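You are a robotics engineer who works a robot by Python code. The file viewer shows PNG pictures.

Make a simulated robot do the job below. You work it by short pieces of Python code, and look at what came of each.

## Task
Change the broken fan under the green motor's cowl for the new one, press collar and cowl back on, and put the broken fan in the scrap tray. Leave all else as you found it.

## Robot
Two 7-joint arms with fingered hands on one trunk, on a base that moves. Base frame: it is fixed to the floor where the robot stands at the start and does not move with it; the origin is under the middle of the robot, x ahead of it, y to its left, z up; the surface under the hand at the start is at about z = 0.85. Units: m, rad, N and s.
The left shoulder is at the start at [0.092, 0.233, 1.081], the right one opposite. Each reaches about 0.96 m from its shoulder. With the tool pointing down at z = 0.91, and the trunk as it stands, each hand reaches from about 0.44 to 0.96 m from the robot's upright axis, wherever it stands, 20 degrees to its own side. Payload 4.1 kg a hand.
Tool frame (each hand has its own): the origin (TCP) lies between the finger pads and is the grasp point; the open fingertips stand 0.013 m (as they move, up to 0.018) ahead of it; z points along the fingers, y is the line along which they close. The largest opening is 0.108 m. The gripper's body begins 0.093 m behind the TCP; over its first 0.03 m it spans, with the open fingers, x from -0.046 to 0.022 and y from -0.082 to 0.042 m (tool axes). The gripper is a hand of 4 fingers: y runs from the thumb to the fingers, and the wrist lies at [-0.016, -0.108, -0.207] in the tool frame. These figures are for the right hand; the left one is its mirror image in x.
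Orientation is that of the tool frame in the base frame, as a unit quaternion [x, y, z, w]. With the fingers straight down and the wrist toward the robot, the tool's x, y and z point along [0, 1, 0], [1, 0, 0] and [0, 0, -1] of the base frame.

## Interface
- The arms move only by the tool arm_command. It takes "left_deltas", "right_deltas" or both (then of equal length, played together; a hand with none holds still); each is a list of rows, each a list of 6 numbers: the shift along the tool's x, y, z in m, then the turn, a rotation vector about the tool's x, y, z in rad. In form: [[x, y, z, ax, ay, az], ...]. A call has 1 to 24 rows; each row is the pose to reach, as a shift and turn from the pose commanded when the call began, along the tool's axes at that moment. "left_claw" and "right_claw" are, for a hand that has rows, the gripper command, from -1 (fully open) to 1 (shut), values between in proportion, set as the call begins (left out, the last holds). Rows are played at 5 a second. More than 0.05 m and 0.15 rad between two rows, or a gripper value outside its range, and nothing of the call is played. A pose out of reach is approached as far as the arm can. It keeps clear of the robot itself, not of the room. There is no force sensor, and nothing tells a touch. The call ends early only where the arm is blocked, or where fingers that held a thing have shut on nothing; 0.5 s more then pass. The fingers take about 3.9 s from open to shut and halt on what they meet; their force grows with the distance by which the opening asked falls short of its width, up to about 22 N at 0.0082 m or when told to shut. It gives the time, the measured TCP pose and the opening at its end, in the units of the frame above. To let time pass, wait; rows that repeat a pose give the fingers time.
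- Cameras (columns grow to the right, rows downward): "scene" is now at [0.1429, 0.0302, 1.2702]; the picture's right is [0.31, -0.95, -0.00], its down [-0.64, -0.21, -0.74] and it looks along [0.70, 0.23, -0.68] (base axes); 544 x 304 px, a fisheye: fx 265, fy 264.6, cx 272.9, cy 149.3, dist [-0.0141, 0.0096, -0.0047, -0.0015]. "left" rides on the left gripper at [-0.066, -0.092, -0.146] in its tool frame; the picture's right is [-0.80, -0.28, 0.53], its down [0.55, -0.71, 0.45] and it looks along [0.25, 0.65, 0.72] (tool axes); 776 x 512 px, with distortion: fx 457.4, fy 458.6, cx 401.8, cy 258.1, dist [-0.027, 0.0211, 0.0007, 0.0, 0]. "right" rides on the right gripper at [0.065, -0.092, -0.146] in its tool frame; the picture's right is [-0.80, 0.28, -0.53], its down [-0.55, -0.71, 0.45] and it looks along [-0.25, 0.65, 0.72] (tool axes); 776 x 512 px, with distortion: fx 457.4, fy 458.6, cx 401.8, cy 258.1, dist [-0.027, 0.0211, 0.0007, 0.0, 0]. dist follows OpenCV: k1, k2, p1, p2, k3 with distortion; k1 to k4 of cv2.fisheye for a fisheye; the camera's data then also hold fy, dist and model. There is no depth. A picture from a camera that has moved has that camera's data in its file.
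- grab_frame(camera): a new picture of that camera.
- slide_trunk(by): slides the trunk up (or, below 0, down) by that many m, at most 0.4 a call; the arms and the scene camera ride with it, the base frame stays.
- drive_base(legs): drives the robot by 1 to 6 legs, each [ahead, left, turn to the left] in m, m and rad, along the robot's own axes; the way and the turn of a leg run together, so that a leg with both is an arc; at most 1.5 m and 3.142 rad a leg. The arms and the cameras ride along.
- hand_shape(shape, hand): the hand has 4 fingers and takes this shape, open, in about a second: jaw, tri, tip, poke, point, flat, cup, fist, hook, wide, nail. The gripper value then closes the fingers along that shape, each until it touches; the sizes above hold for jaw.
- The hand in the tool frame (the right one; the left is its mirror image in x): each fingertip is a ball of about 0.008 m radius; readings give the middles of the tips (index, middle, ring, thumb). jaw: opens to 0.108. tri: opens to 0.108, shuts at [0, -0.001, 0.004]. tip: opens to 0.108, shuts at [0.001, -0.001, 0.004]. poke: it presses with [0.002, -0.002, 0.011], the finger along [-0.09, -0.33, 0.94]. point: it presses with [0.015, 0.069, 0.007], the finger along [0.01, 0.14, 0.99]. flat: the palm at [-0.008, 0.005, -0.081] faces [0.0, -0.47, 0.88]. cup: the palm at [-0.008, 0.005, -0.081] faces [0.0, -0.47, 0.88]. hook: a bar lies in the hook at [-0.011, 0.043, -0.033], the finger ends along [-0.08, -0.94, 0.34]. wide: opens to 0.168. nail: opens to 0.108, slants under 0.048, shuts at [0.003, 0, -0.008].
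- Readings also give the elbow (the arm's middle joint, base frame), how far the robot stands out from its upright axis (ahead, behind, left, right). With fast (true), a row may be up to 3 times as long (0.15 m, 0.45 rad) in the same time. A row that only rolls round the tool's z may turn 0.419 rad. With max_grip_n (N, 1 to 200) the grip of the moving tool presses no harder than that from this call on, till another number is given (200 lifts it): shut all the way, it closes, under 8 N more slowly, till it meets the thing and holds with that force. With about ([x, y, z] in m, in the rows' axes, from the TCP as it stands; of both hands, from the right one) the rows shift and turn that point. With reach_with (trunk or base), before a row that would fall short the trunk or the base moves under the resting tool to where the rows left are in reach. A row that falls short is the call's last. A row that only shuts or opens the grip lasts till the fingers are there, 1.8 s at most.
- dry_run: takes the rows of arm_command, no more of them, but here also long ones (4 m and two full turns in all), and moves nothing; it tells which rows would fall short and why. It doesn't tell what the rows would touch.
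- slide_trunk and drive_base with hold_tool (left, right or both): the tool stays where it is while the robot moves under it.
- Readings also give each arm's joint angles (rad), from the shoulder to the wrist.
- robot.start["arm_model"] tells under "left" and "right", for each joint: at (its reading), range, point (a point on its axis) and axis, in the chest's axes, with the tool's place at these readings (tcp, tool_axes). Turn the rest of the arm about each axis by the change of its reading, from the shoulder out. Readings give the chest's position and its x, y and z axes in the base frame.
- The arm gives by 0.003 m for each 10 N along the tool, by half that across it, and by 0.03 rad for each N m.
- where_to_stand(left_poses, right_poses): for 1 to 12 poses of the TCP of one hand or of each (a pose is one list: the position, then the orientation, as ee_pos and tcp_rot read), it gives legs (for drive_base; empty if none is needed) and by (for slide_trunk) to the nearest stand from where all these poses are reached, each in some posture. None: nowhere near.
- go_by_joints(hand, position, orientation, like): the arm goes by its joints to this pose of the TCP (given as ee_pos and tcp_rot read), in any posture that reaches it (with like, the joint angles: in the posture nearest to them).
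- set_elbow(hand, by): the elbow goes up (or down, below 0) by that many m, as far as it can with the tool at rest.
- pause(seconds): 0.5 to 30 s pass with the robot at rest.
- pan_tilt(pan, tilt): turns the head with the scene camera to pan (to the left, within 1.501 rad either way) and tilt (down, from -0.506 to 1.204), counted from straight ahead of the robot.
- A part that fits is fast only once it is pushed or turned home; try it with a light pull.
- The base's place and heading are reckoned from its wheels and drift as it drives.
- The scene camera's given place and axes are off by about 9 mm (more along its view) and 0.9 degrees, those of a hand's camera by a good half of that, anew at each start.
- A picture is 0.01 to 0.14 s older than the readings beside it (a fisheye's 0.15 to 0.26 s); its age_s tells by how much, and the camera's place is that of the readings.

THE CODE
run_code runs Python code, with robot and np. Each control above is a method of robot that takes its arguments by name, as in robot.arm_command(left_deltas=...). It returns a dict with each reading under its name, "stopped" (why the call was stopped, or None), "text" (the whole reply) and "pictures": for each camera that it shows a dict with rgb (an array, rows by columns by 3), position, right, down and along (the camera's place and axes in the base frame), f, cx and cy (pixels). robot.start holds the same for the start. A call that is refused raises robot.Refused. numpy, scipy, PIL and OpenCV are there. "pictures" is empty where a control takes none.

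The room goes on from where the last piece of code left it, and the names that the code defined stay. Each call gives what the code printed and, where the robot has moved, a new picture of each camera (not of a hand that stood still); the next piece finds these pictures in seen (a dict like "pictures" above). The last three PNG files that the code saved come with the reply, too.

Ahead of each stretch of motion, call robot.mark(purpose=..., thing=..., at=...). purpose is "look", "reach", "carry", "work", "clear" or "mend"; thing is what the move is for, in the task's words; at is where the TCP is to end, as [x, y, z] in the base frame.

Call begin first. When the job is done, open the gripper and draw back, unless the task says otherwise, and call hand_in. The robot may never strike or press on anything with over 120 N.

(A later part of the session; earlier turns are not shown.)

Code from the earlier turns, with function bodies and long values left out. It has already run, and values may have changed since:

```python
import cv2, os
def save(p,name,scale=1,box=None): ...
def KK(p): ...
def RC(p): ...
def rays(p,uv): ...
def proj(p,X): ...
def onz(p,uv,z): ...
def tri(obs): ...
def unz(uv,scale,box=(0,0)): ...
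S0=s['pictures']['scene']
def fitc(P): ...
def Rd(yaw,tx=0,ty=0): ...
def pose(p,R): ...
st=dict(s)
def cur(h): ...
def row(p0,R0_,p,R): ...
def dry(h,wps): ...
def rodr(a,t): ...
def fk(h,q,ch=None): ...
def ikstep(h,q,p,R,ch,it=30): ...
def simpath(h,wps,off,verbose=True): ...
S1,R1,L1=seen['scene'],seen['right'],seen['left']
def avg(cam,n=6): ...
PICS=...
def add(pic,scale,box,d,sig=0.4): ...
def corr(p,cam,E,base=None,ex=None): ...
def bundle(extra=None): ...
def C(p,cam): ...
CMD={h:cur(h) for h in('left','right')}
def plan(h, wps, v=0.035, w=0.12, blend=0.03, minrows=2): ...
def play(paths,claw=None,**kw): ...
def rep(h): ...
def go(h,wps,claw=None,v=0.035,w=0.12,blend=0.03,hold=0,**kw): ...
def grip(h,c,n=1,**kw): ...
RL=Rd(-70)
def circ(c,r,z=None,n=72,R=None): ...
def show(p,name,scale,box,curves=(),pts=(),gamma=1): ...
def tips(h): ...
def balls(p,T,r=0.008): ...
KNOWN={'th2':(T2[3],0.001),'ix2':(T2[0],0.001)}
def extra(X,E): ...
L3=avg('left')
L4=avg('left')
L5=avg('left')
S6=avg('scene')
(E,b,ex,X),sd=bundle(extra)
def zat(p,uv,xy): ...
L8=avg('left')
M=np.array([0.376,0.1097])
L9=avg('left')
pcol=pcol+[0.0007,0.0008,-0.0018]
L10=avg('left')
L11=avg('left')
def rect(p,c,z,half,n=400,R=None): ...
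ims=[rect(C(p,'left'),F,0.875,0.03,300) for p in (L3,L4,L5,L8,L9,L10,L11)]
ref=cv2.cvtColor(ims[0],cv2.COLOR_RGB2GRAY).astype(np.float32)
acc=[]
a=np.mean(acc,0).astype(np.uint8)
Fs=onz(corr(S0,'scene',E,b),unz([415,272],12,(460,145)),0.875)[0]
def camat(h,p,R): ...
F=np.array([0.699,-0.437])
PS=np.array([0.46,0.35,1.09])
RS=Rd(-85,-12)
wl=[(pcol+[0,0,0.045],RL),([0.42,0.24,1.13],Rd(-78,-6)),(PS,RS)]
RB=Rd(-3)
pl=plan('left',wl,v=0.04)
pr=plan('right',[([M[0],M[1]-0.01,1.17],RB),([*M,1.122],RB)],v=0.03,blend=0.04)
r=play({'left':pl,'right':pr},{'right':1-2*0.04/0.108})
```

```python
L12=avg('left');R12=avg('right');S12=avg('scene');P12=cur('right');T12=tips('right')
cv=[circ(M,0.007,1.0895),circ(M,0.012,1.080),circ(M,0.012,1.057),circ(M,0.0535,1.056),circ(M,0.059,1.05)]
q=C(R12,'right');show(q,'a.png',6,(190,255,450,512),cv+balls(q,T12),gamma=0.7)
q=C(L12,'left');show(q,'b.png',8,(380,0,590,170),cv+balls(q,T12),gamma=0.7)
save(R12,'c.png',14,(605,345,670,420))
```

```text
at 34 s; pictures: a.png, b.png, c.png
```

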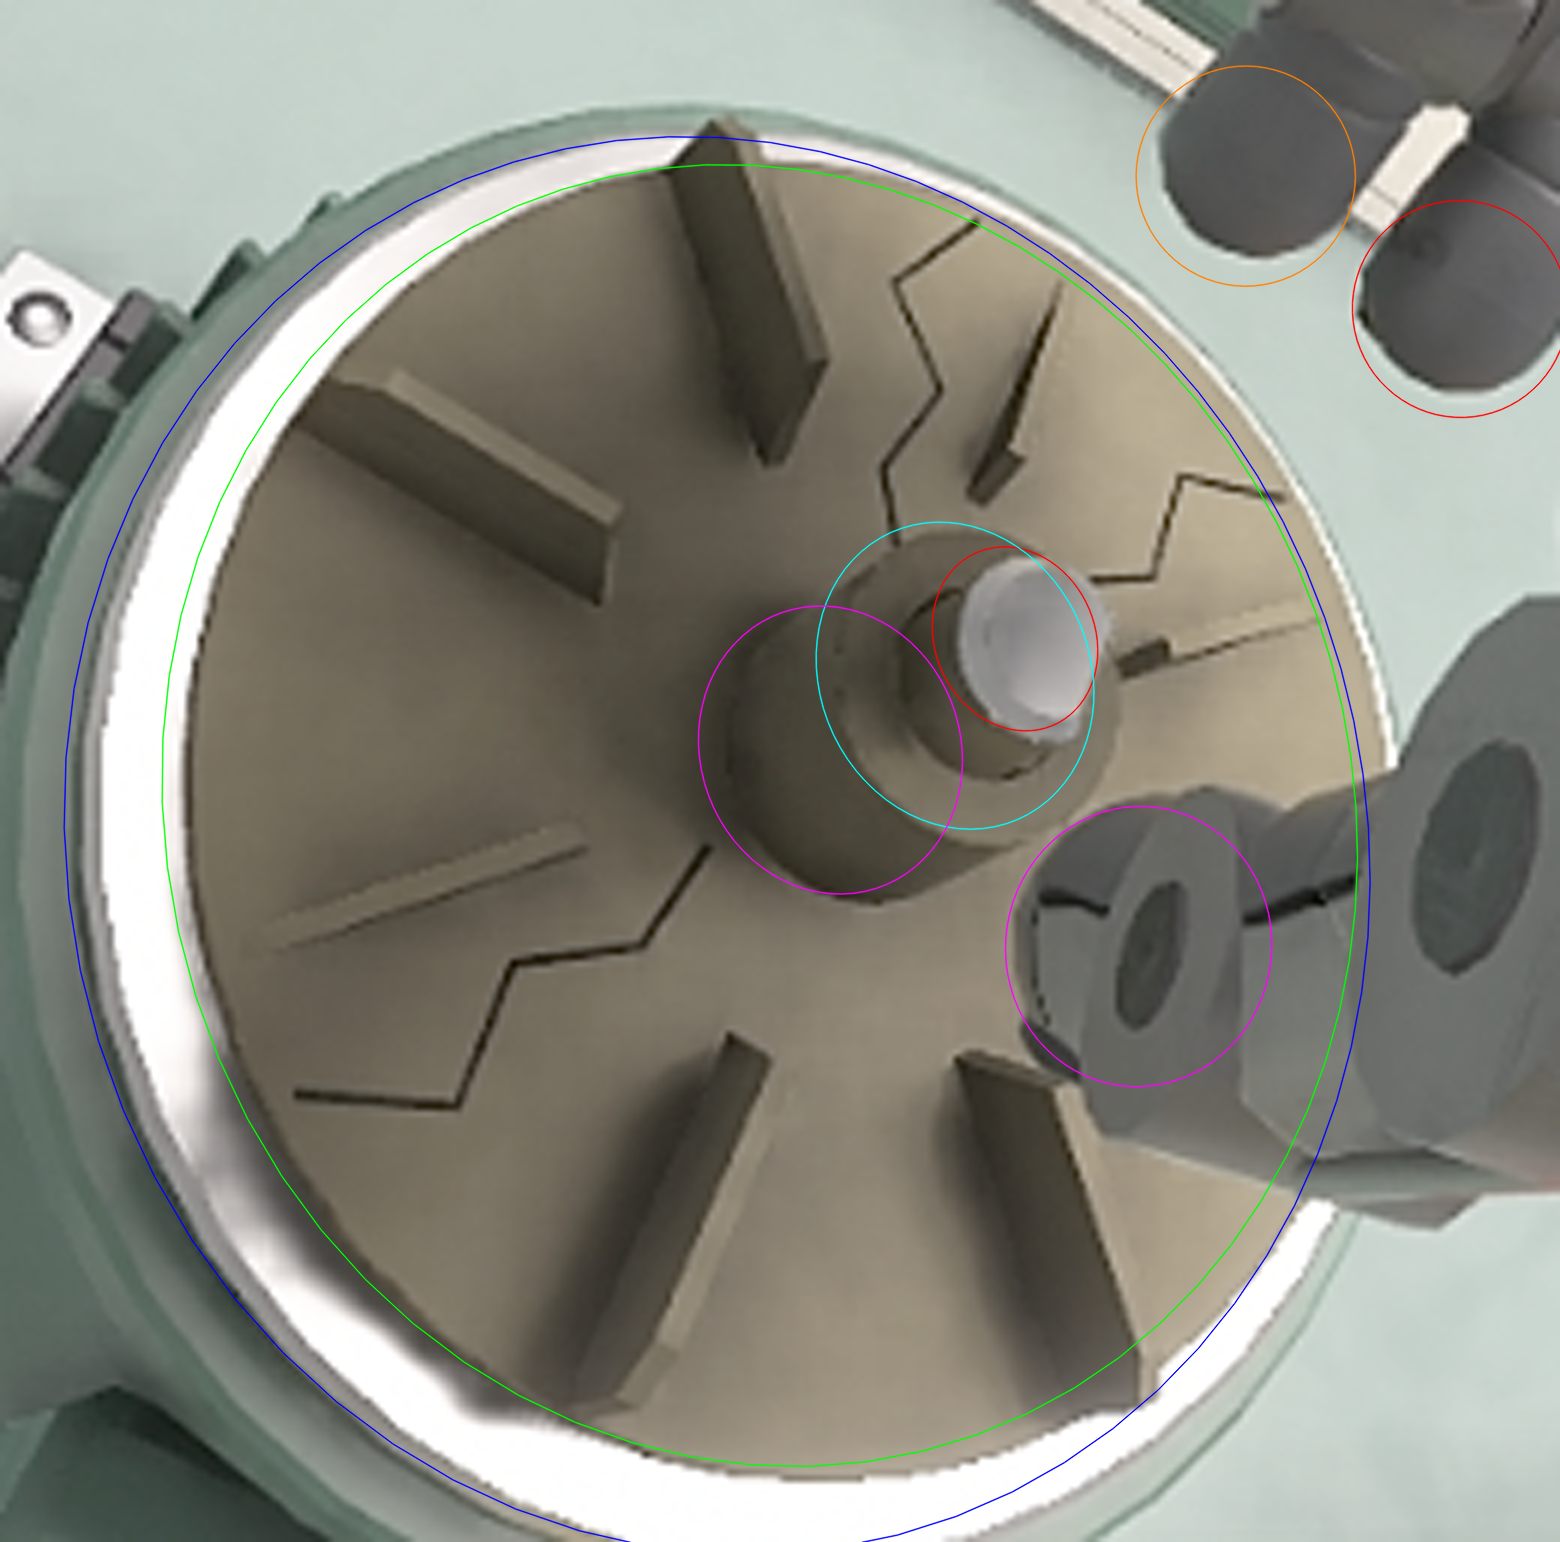

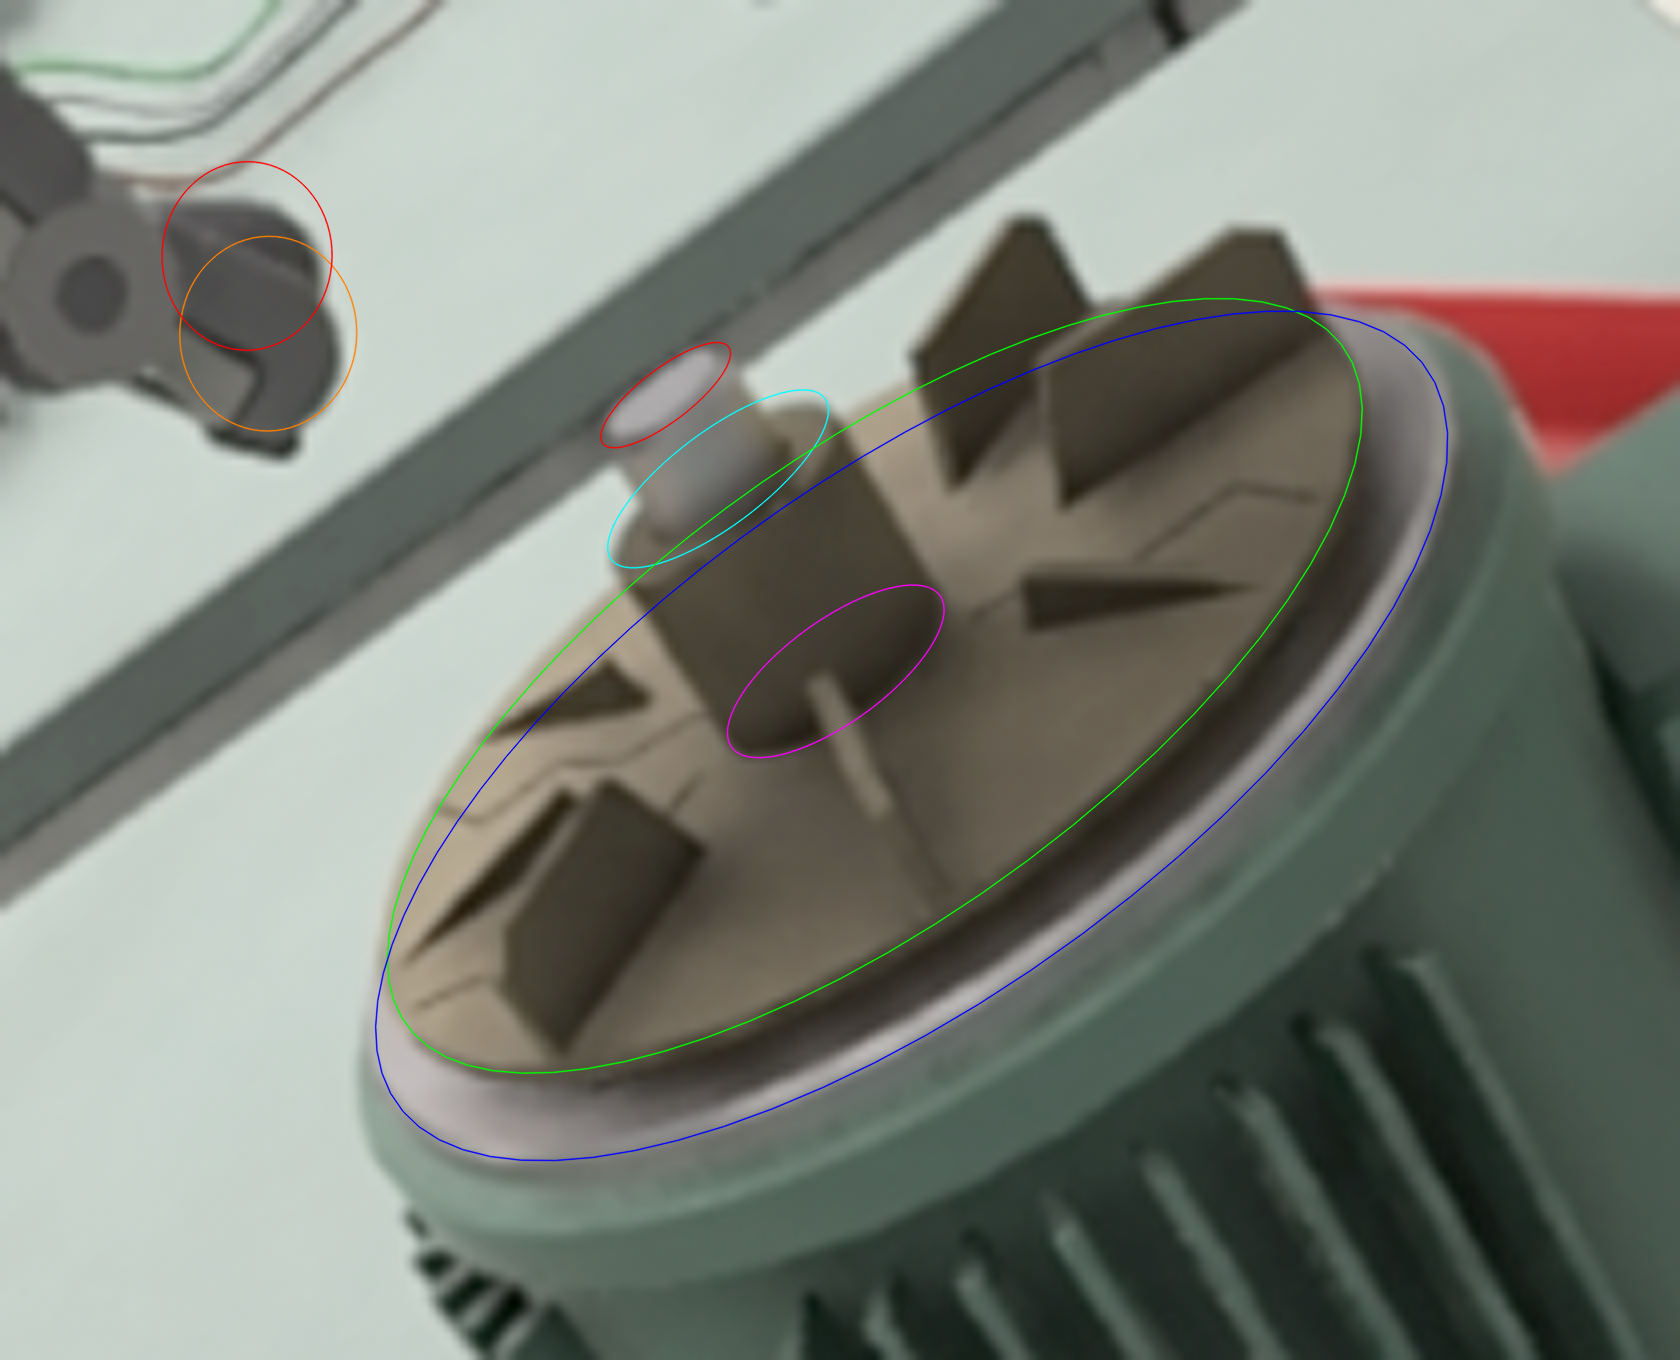

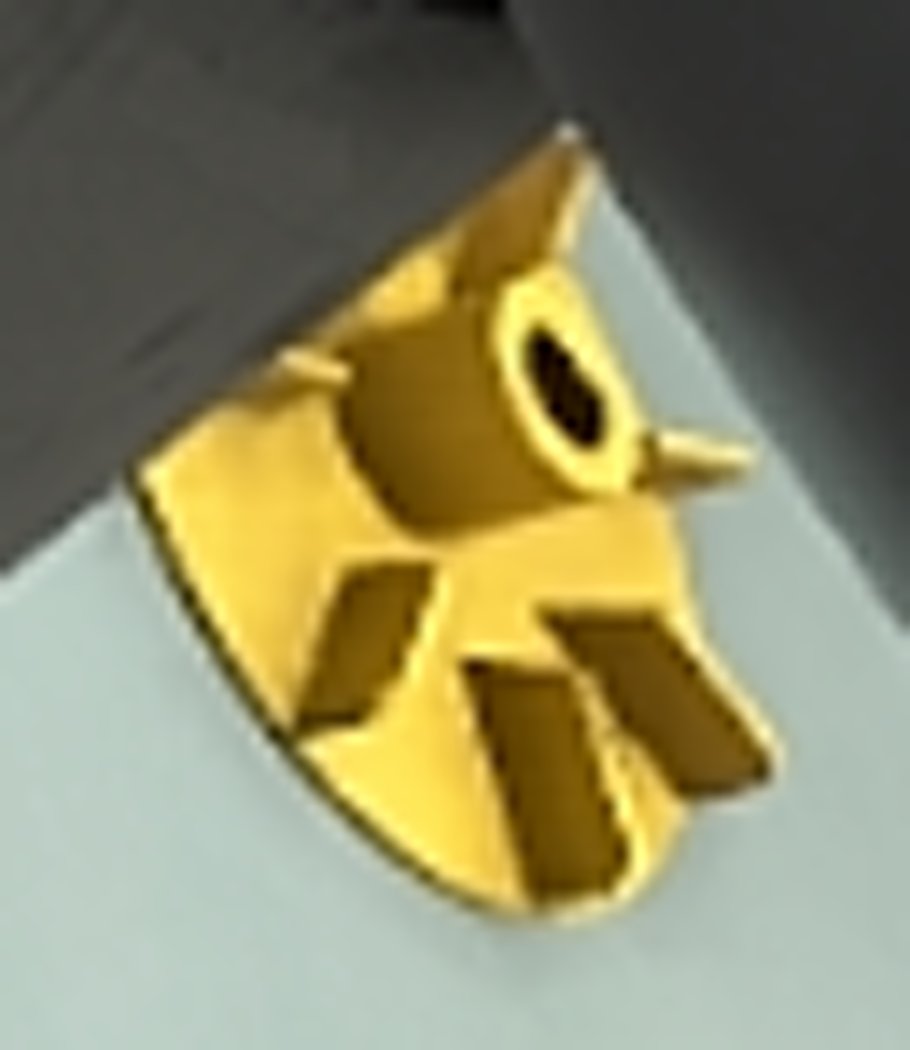

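```python
PICS.update(L8=('left',L8,1),L12=('left',L12,1),R12=('right',R12,1),S6=('scene',S6,1))
add('L8',5,(360,270),dict(a0=[652,674],a1=[746,683],a2=[811,773],a3=[930,757],a4=[992,887],b4=[177,372],b3=[205,462],bt87=[459,892]),0.3)
add('L8',12,(395,330),dict(sh=[445,503]))
add('R12',6,(190,255),dict(a0=[709,847],a1=[642,945],a2=[514,964],a3=[458,1105],a4=[295,1094],b3=[1183,477],b4=[1284,497],k3=[894,285],k4=[977,221],bt87=[619,514],bt42=[822,359],sh=[1049,641],h4=[40,319]),0.3)
add('R12',14,(605,345),dict(hub=[563,385]))
add('R12',1,(0,0),dict(h1=[48.5,506],col=[492.5,126.5],fan1=[466,32],c5=[342,120],bl=[104,87],m3=[266,160],m4=[334,197.5]),0.7)
add('L12',8,(380,0),dict(a3=[1240,488],a4=[1315,497],b3=[478,823],b4=[437,806],k3=[485,979],k4=[416,1006],bt87=[818,680],bt42=[607,778],sh=[664,392]))
add('L12',1,(0,0),dict(h4=[524.3,332],h1=[703.5,252.3]),0.6)
add('S6',14,(220,55),dict(sh=[620,262]),0.5)
def extra(X,E):
    r=[(X[k]-v[0])/v[1] for k,v in KNOWN.items()]
    r.append((X['cw'][:2]-(X['h1']+X['h3'])[:2]/2)/0.0007);r.append((X['cw'][:2]-X['sh'][:2])/0.0003)
    r.append(np.array([X[k][2]-X['a0'][2] for k in('a1','a2','a3','a4','b3','b4','k3','k4')])/0.0002)
    return np.concatenate(r)
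(E,b,ex,X),sd=bundle(extra)
print(E,b);print(dict(zip(PICS,ex.round(4))))
for k in ('h1','cw','sh','hub','a0','a4','bt87','bt42'): print(k,X[k],sd[3][k],np.hypot(*(X[k]-X['sh'])[:2]))
EX=dict(zip(PICS,ex))
M=X['sh'][:2].copy()
cv=[circ(M,0.0055,X['sh'][2]),circ(M,0.012,1.079),circ(M,0.012,X['a0'][2]),circ(M,0.0535,X['a0'][2]),circ(M,0.0585,1.05)]
q=corr(R12,'right',E,None,EX['R12']);show(q,'a.png',6,(190,255,450,512),cv+balls(q,T12,0.007),gamma=0.7)
q=corr(L12,'left',E,None,EX['L12']);show(q,'b.png',8,(380,0,590,170),cv+balls(q,T12,0.007),gamma=0.7)
```

```text
S0 rms 0.33 []
R0 rms 0.28 []
L0 rms 0.33 [('c5', array([ 0.2, -1.1]))]
S1 rms 0.30 []
R1 rms 0.22 []
L1 rms 0.23 []
L2 rms 0.19 []
S2 rms 0.14 []
L6 rms 0.79 [('fa', array([-2.1, -0.4]))]
L3 rms 0.12 []
S3 rms 0.14 []
L8 rms 0.19 []
L12 rms 0.60 [('k3', array([ 2.6, -0.8]))]
R12 rms 0.49 [('c5', array([-2.5,  0.4]))]
S6 rms 0.16 []
[[-0.0017 -0.0077 -0.0018  0.0063  0.0019 -0.0068]
 [-0.002   0.0031  0.0005 -0.0046  0.0008  0.0001]
 [ 0.0015  0.0006 -0.0022 -0.0038 -0.0068  0.0035]] [-0.0005  0.0005  0.0028]
{'S0': array([ 0.0002,  0.    , -0.    , -0.0002, -0.0003,  0.0003]), 'R0': array([-0.0002, -0.    , -0.    , -0.0002,  0.0013,  0.0001]), 'L0': array([ 0.    ,  0.    , -0.0001,  0.    ,  0.0002,  0.0003]), 'S1': array([-0.0002, -0.    , -0.    , -0.0002,  0.0004, -0.0001]), 'R1': array([ 0.0001, -0.0001,  0.0002, -0.0012, -0.0015,  0.    ]), 'L1': array([-0.    , -0.0002,  0.    , -0.0008, -0.0002, -0.0019]), 'L2': array([ 0.0004,  0.0001, -0.    ,  0.0006, -0.0021,  0.0016]), 'S2': array([ 0.    , -0.    ,  0.    ,  0.0001, -0.    ,  0.    ]), 'L6': array([-0.0001,  0.0001, -0.    , -0.0002,  0.0002,  0.0008]), 'L3': array([-0.    ,  0.    , -0.0001,  0.0011,  0.0006,  0.0002]), 'S3': array([ 0.    ,  0.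    , -0.    ,  0.    ,  0.0002, -0.    ]), 'L8': array([-0.0002, -0.0001,  0.0002, -0.0002,  0.    , -0.001 ]), 'L12': array([ 0.    , -0.0001,  0.0001, -0.0008, -0.0001,  0.0001]), 'R12': array([ 0.    ,  0.0001, -0.0002,  0.0012,  0.0004, -0.0004]), 'S6': array([ 0.    , -0.    ,  0.0001,  0.0001, -0.0005, -0.0001])}
h1 [0.2981 0.1973 0.8593] [0.0008 0.0007 0.0011] 0.11760809589357038
cw [0.376  0.1092 1.0969] [0.0009 0.0006 0.0009] 0.00012207776064042795
sh [0.3761 0.1093 1.0897] [0.0008 0.0006 0.001 ] 0.0
hub [ 0.7033 -0.4393  0.8711] [0.0047 0.0062 0.0043] 0.6387669175023122
a0 [0.3631 0.1186 1.0571] [0.0008 0.0006 0.001 ] 0.01593931172142013
a4 [0.3343 0.14   1.0572] [0.0008 0.0006 0.001 ] 0.05182535296719679
bt87 [0.3781 0.1388 1.0704] [0.0008 0.0006 0.001 ] 0.02954186742964654
bt42 [0.3988 0.1288 1.0705] [0.0008 0.0007 0.001 ] 0.02991420353529344
at 34 s; pictures: a.png, b.png
```

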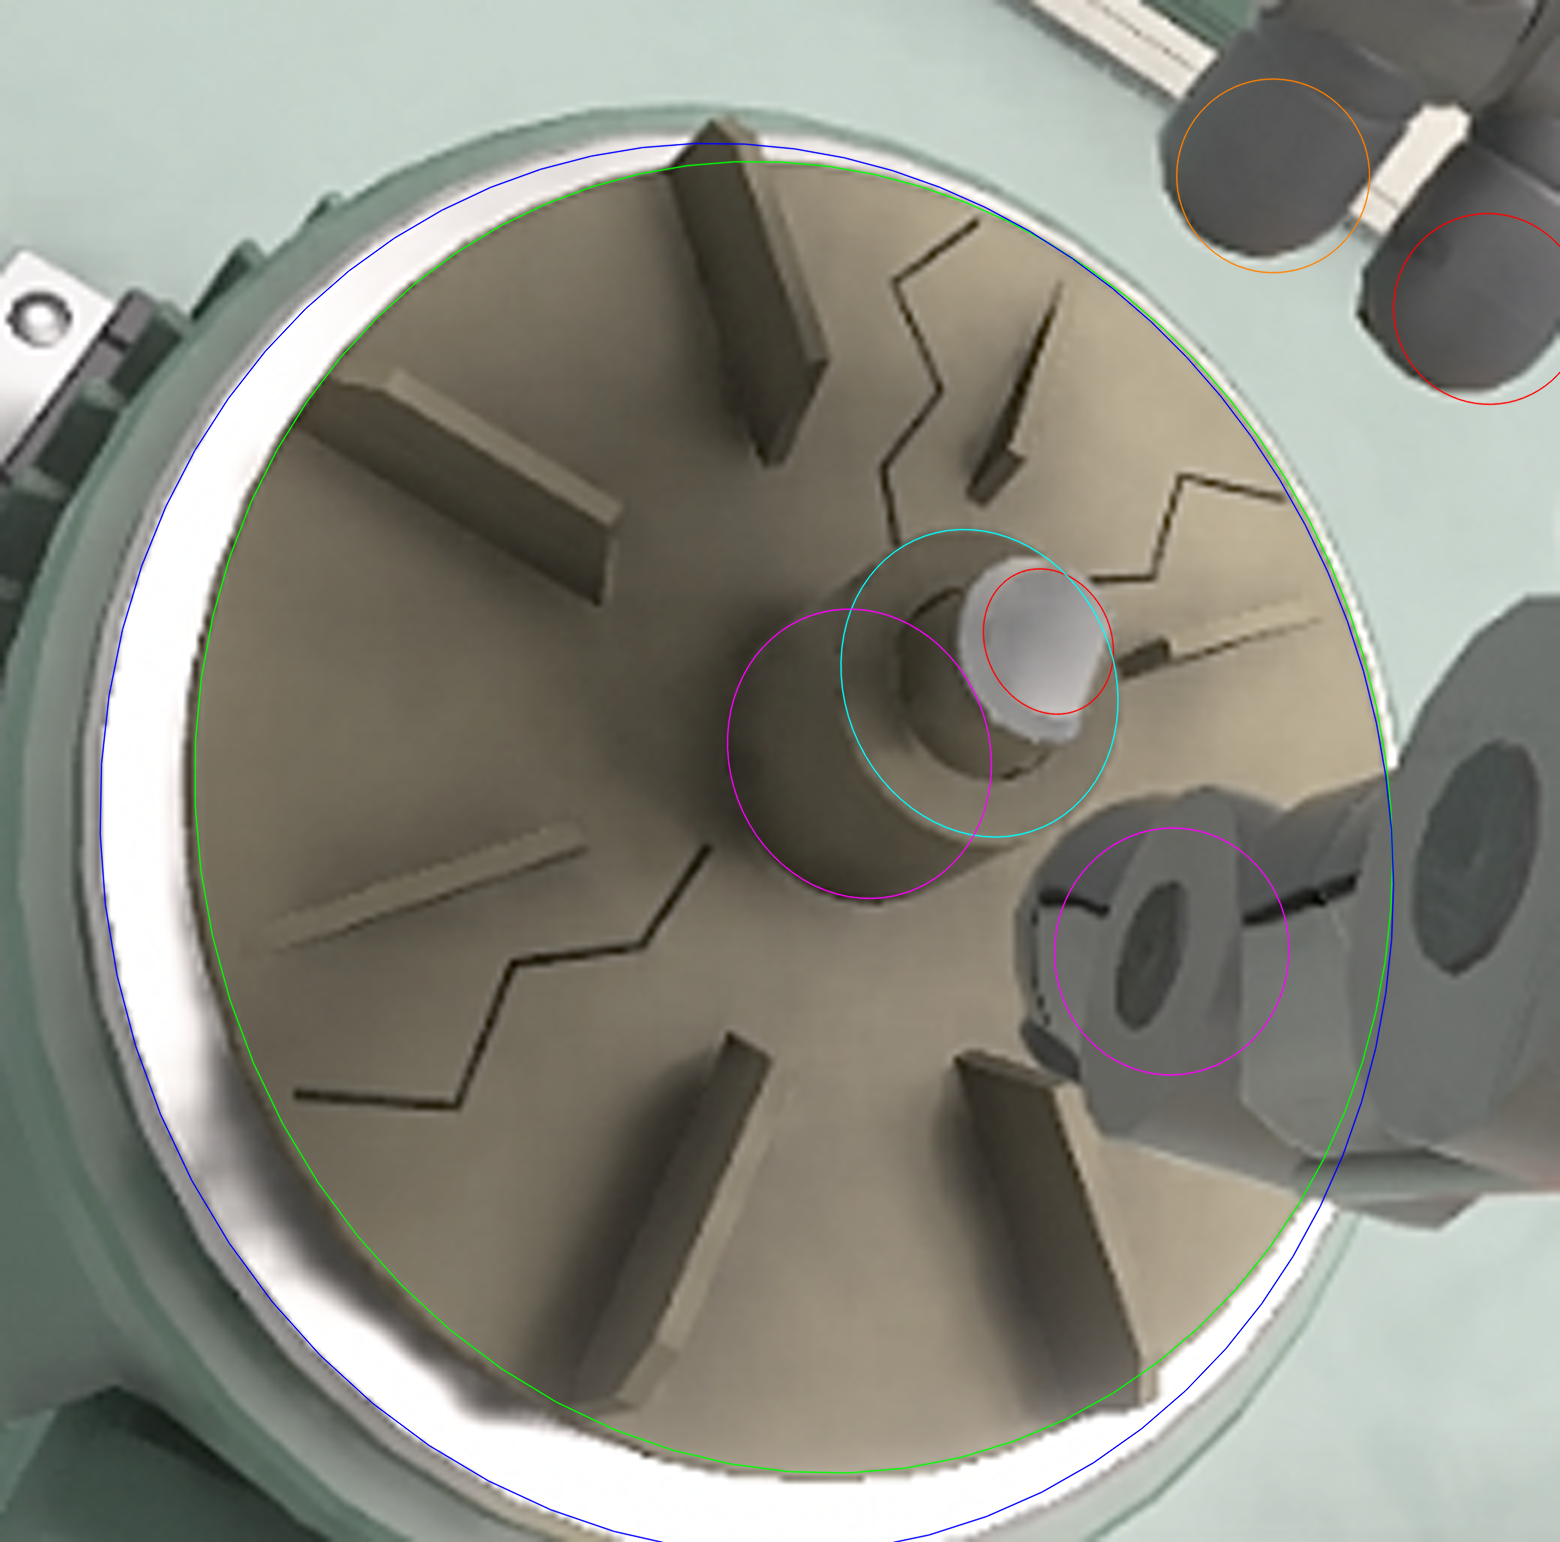

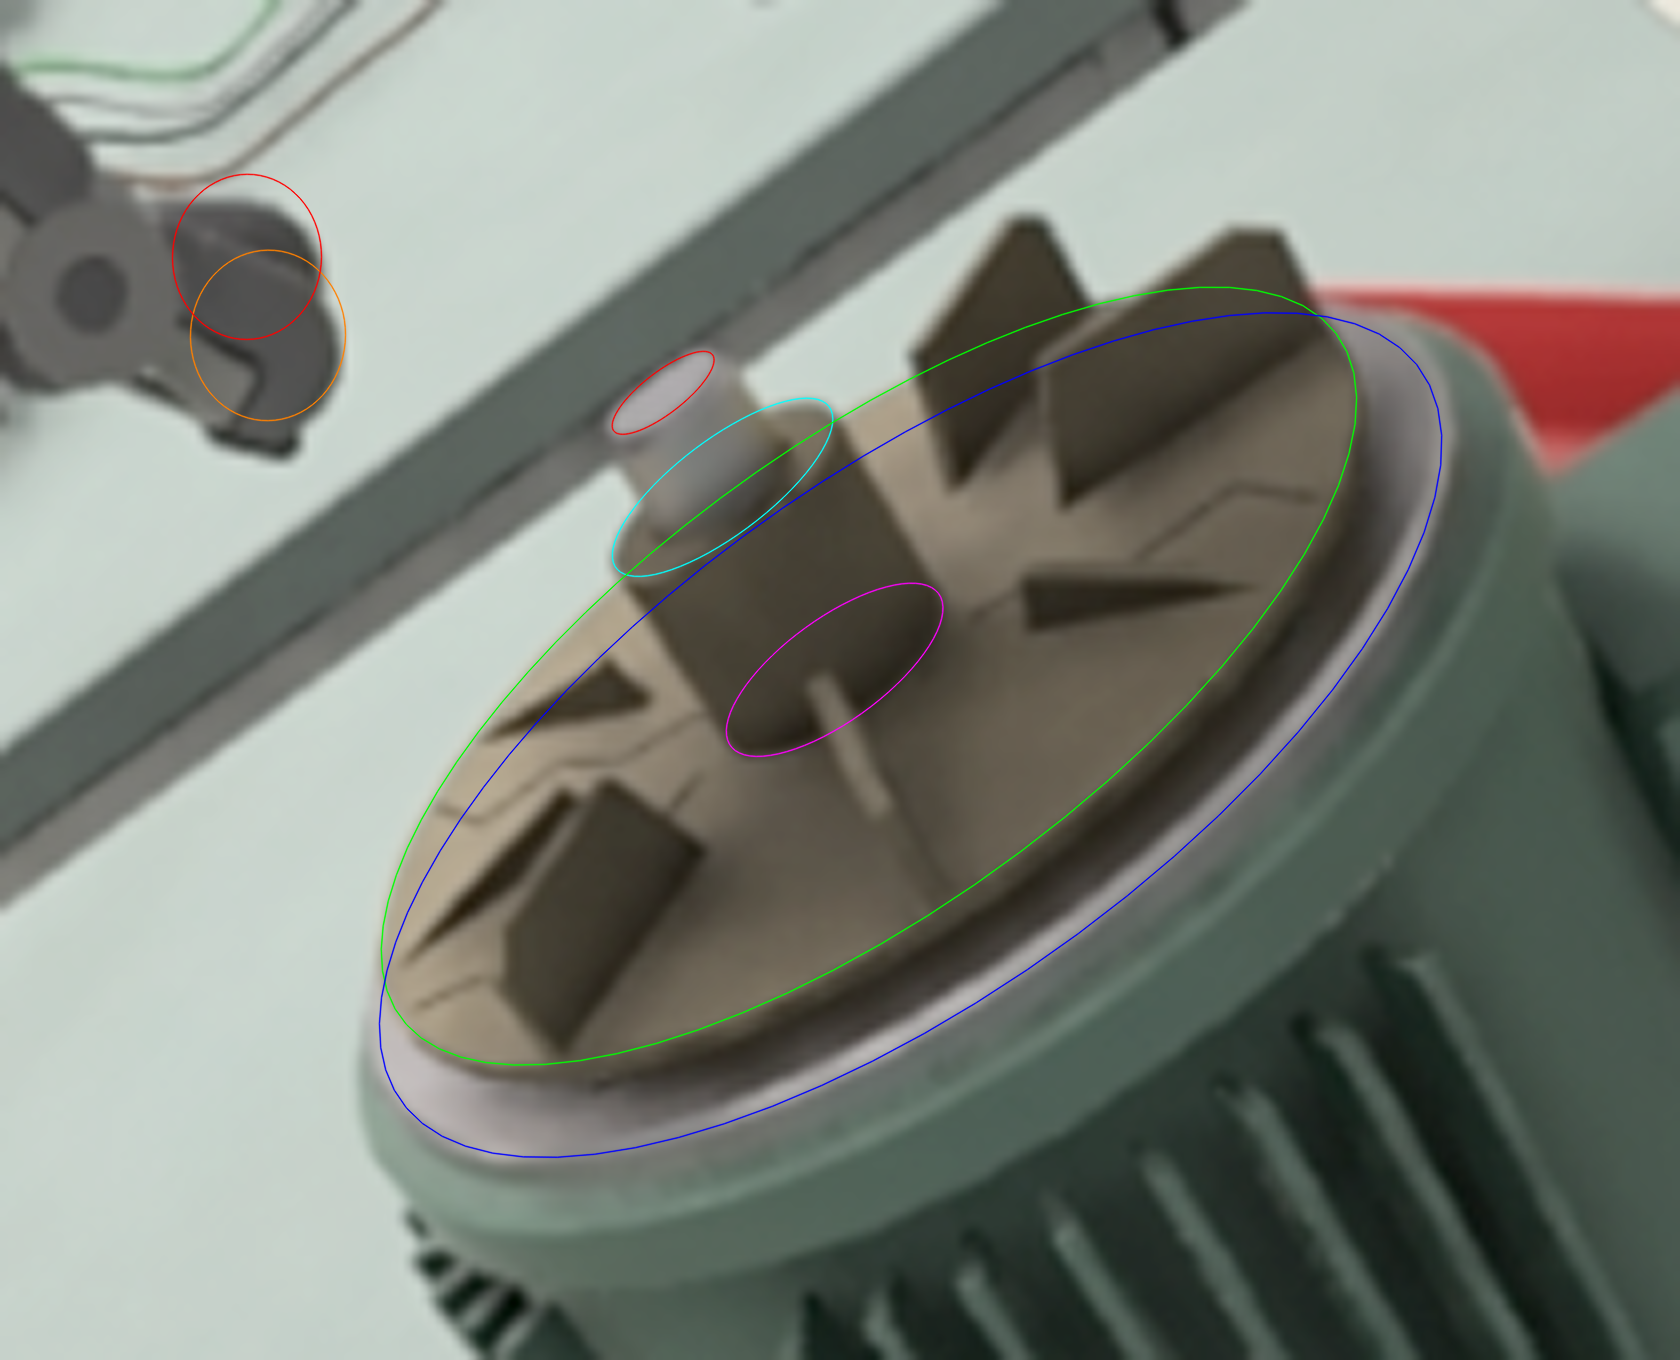

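```python
RB=Rd(-20)
dev=cur('right')[0]-CMD['right'][0]
pf=np.array([0.3762,0.1088,1.0760])-dev
r=go('right',[(pf+[0,0,0.02],RB),(pf,RB)],claw=1-2*0.032/0.108,v=0.012,blend=0.005)
L13=avg('left');R13=avg('right');P13=cur('right');T13=tips('right')
ZD=1.0567
cv=[circ(M,0.0055,1.0897),circ(M,0.012,1.0787),circ(M,0.012,ZD),circ(M,0.054,ZD)]
q=C(R13,'right');show(q,'a.png',6,(300,240,500,440),cv+balls(q,T13,0.007),gamma=0.7)
q=corr(L13,'left',E,None,EX['L12']);show(q,'b.png',8,(400,0,560,140),cv+balls(q,T13,0.007),gamma=0.7)
```

```text
right t 36.2 pos [0.3758 0.1105 1.076 ] dev mm [-2.7  0.2  2.2] rot [-0.0028  0.0005  0.0037] gap 0.0314 
  tips [[0.0088, 0.0225, 0.0033], [-0.0095, 0.0245, 0.004], [-0.0275, -0.0081, -0.0597], [-0.0006, -0.0241, 0.0033]] 
  q [2.173, 0.33, -1.354, 1.37, -1.607, 1.744, -1.349] chest [-0.1272, -0.0565, 1.0631]
at 36 s; pictures: scene, right, a.png, b.png
```

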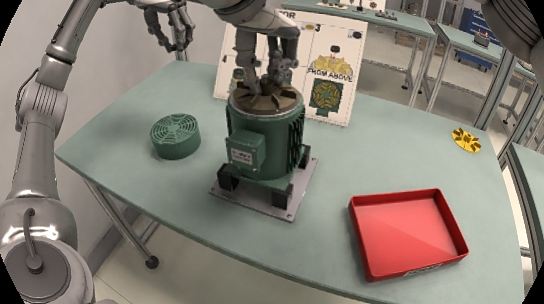

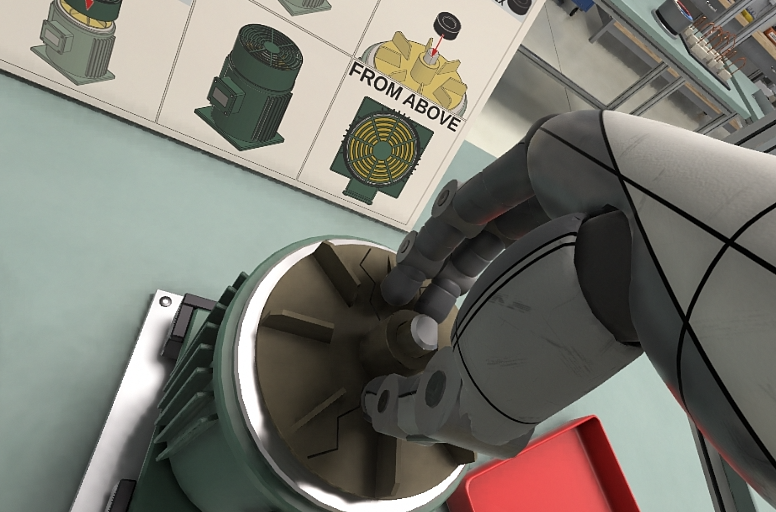

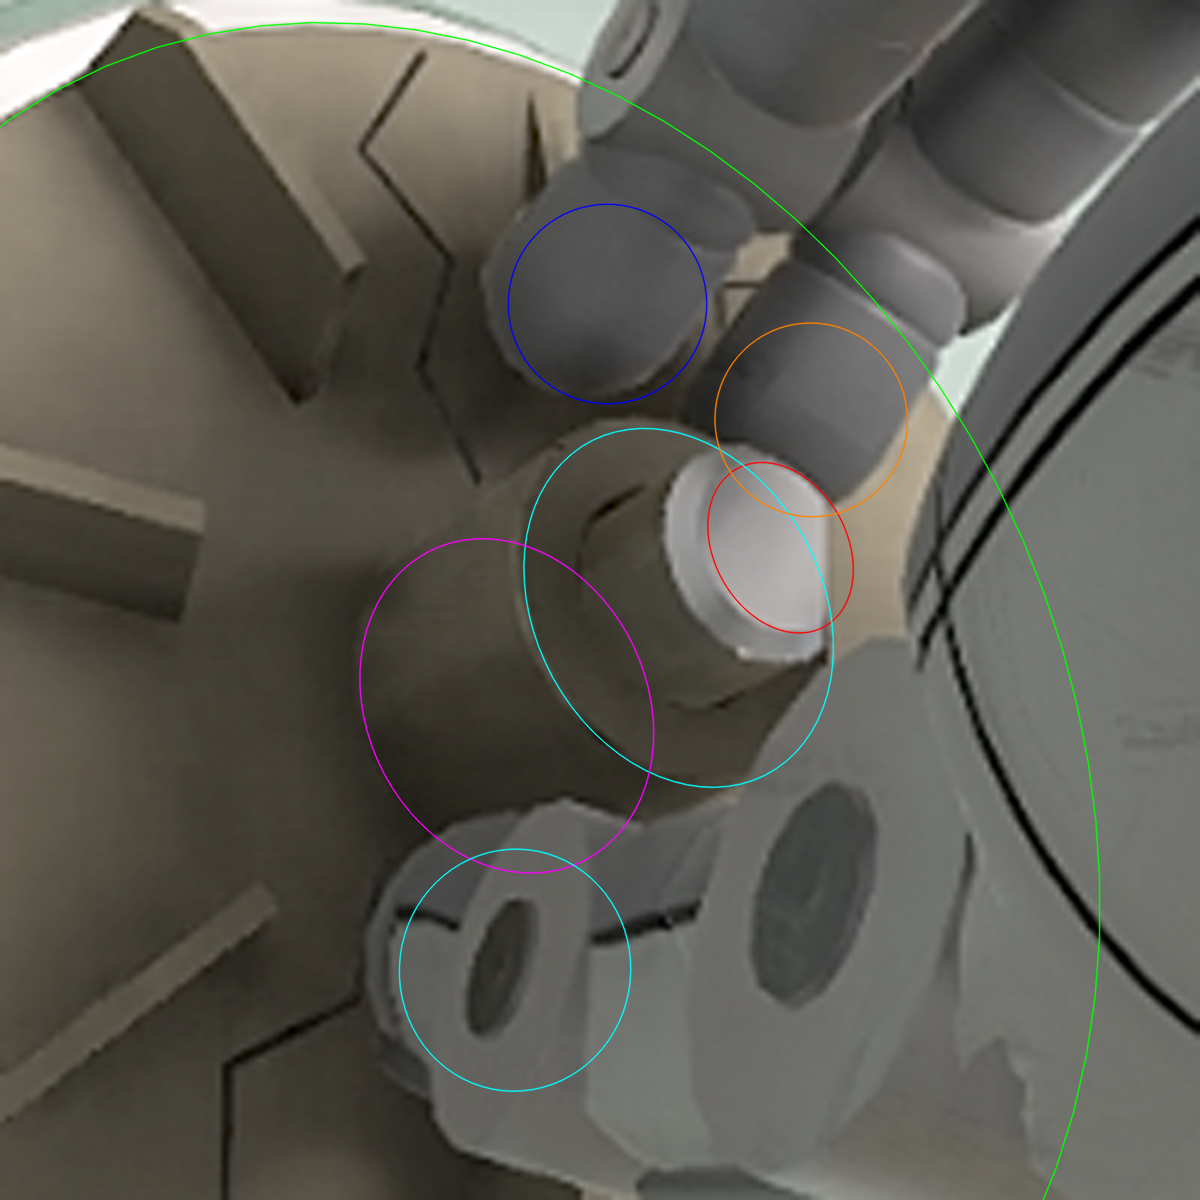

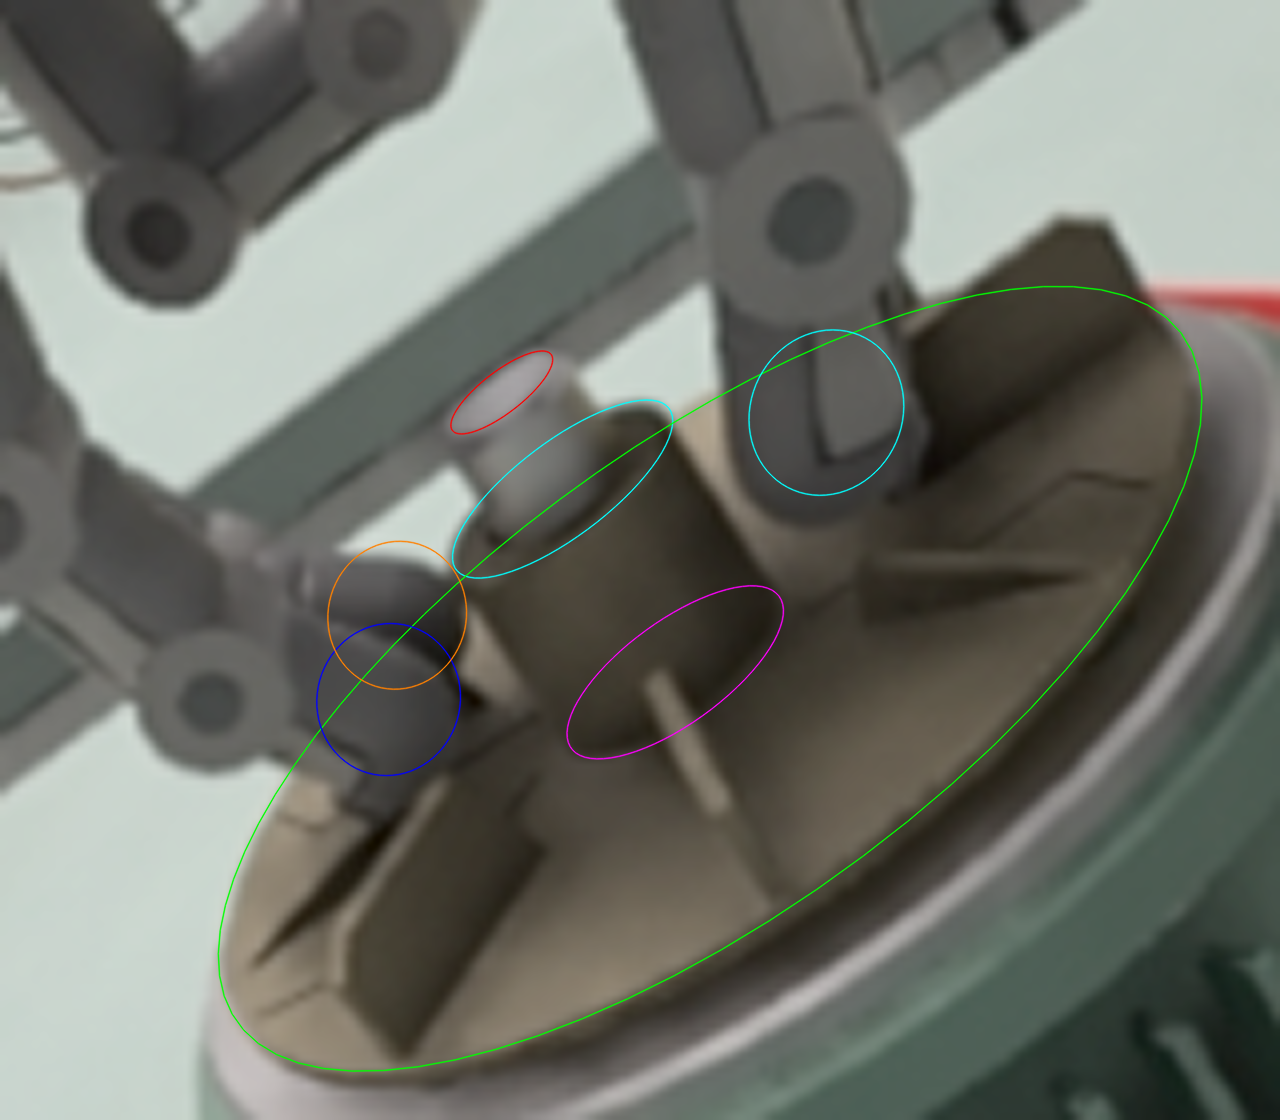

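```python
pf=pf+[0,-0.0012,0]
r=play({'right':[(pf,RB)]*4},{'right':1})
L14=avg('left');R14=avg('right');S14=avg('scene');P14=cur('right');T14=tips('right')
q=C(R14,'right');show(q,'a.png',5,(220,220,500,512),cv,gamma=0.7)
robot.mark(purpose='work',thing="broken fan",at=(pf+[0,0,0.055]).tolist())
p=[(pf+[0,0,z],RB) for z in (0.0015,0.004,0.008,0.012,0.017,0.023,0.03,0.037,0.044,0.051,0.055)]
r=play({'right':p})
L15=avg('left');R15=avg('right');S15=avg('scene');P15=cur('right')
show(C(R15,'right'),'b.png',5,(220,220,500,512),gamma=0.7)
show(C(L15,'left'),'c.png',6,(350,0,600,170),gamma=0.7)
```

```text
right t 37.5 pos [0.3782 0.1069 1.0754] dev mm [-0.3 -2.2  1.6] rot [-0.0028  0.0005  0.0037] gap 0.018 
  tips [[0.009, 0.014, 0.0042], [-0.0087, 0.0128, 0.0043], [-0.0275, -0.0081, -0.0597], [-0.0008, -0.0217, 0.0038]] 
  q [2.171, 0.335, -1.354, 1.374, -1.609, 1.744, -1.349] chest [-0.1269, -0.0566, 1.063]
right t 40.2 pos [0.3768 0.1089 1.13  ] dev mm [-1.7 -0.2  1.2] rot [-0.0028  0.0005  0.0037] gap 0.0154 
  tips [[0.0102, 0.0116, 0.0041], [-0.0083, 0.012, 0.0041], [-0.0269, -0.0055, -0.0715], [-0.001, -0.0189, 0.0034]] 
  q [2.271, 0.358, -1.379, 1.278, -1.522, 1.749, -1.449] chest [-0.1271, -0.0565, 1.0631]
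at 40 s; pictures: scene, right, a.png, b.png, c.png
```

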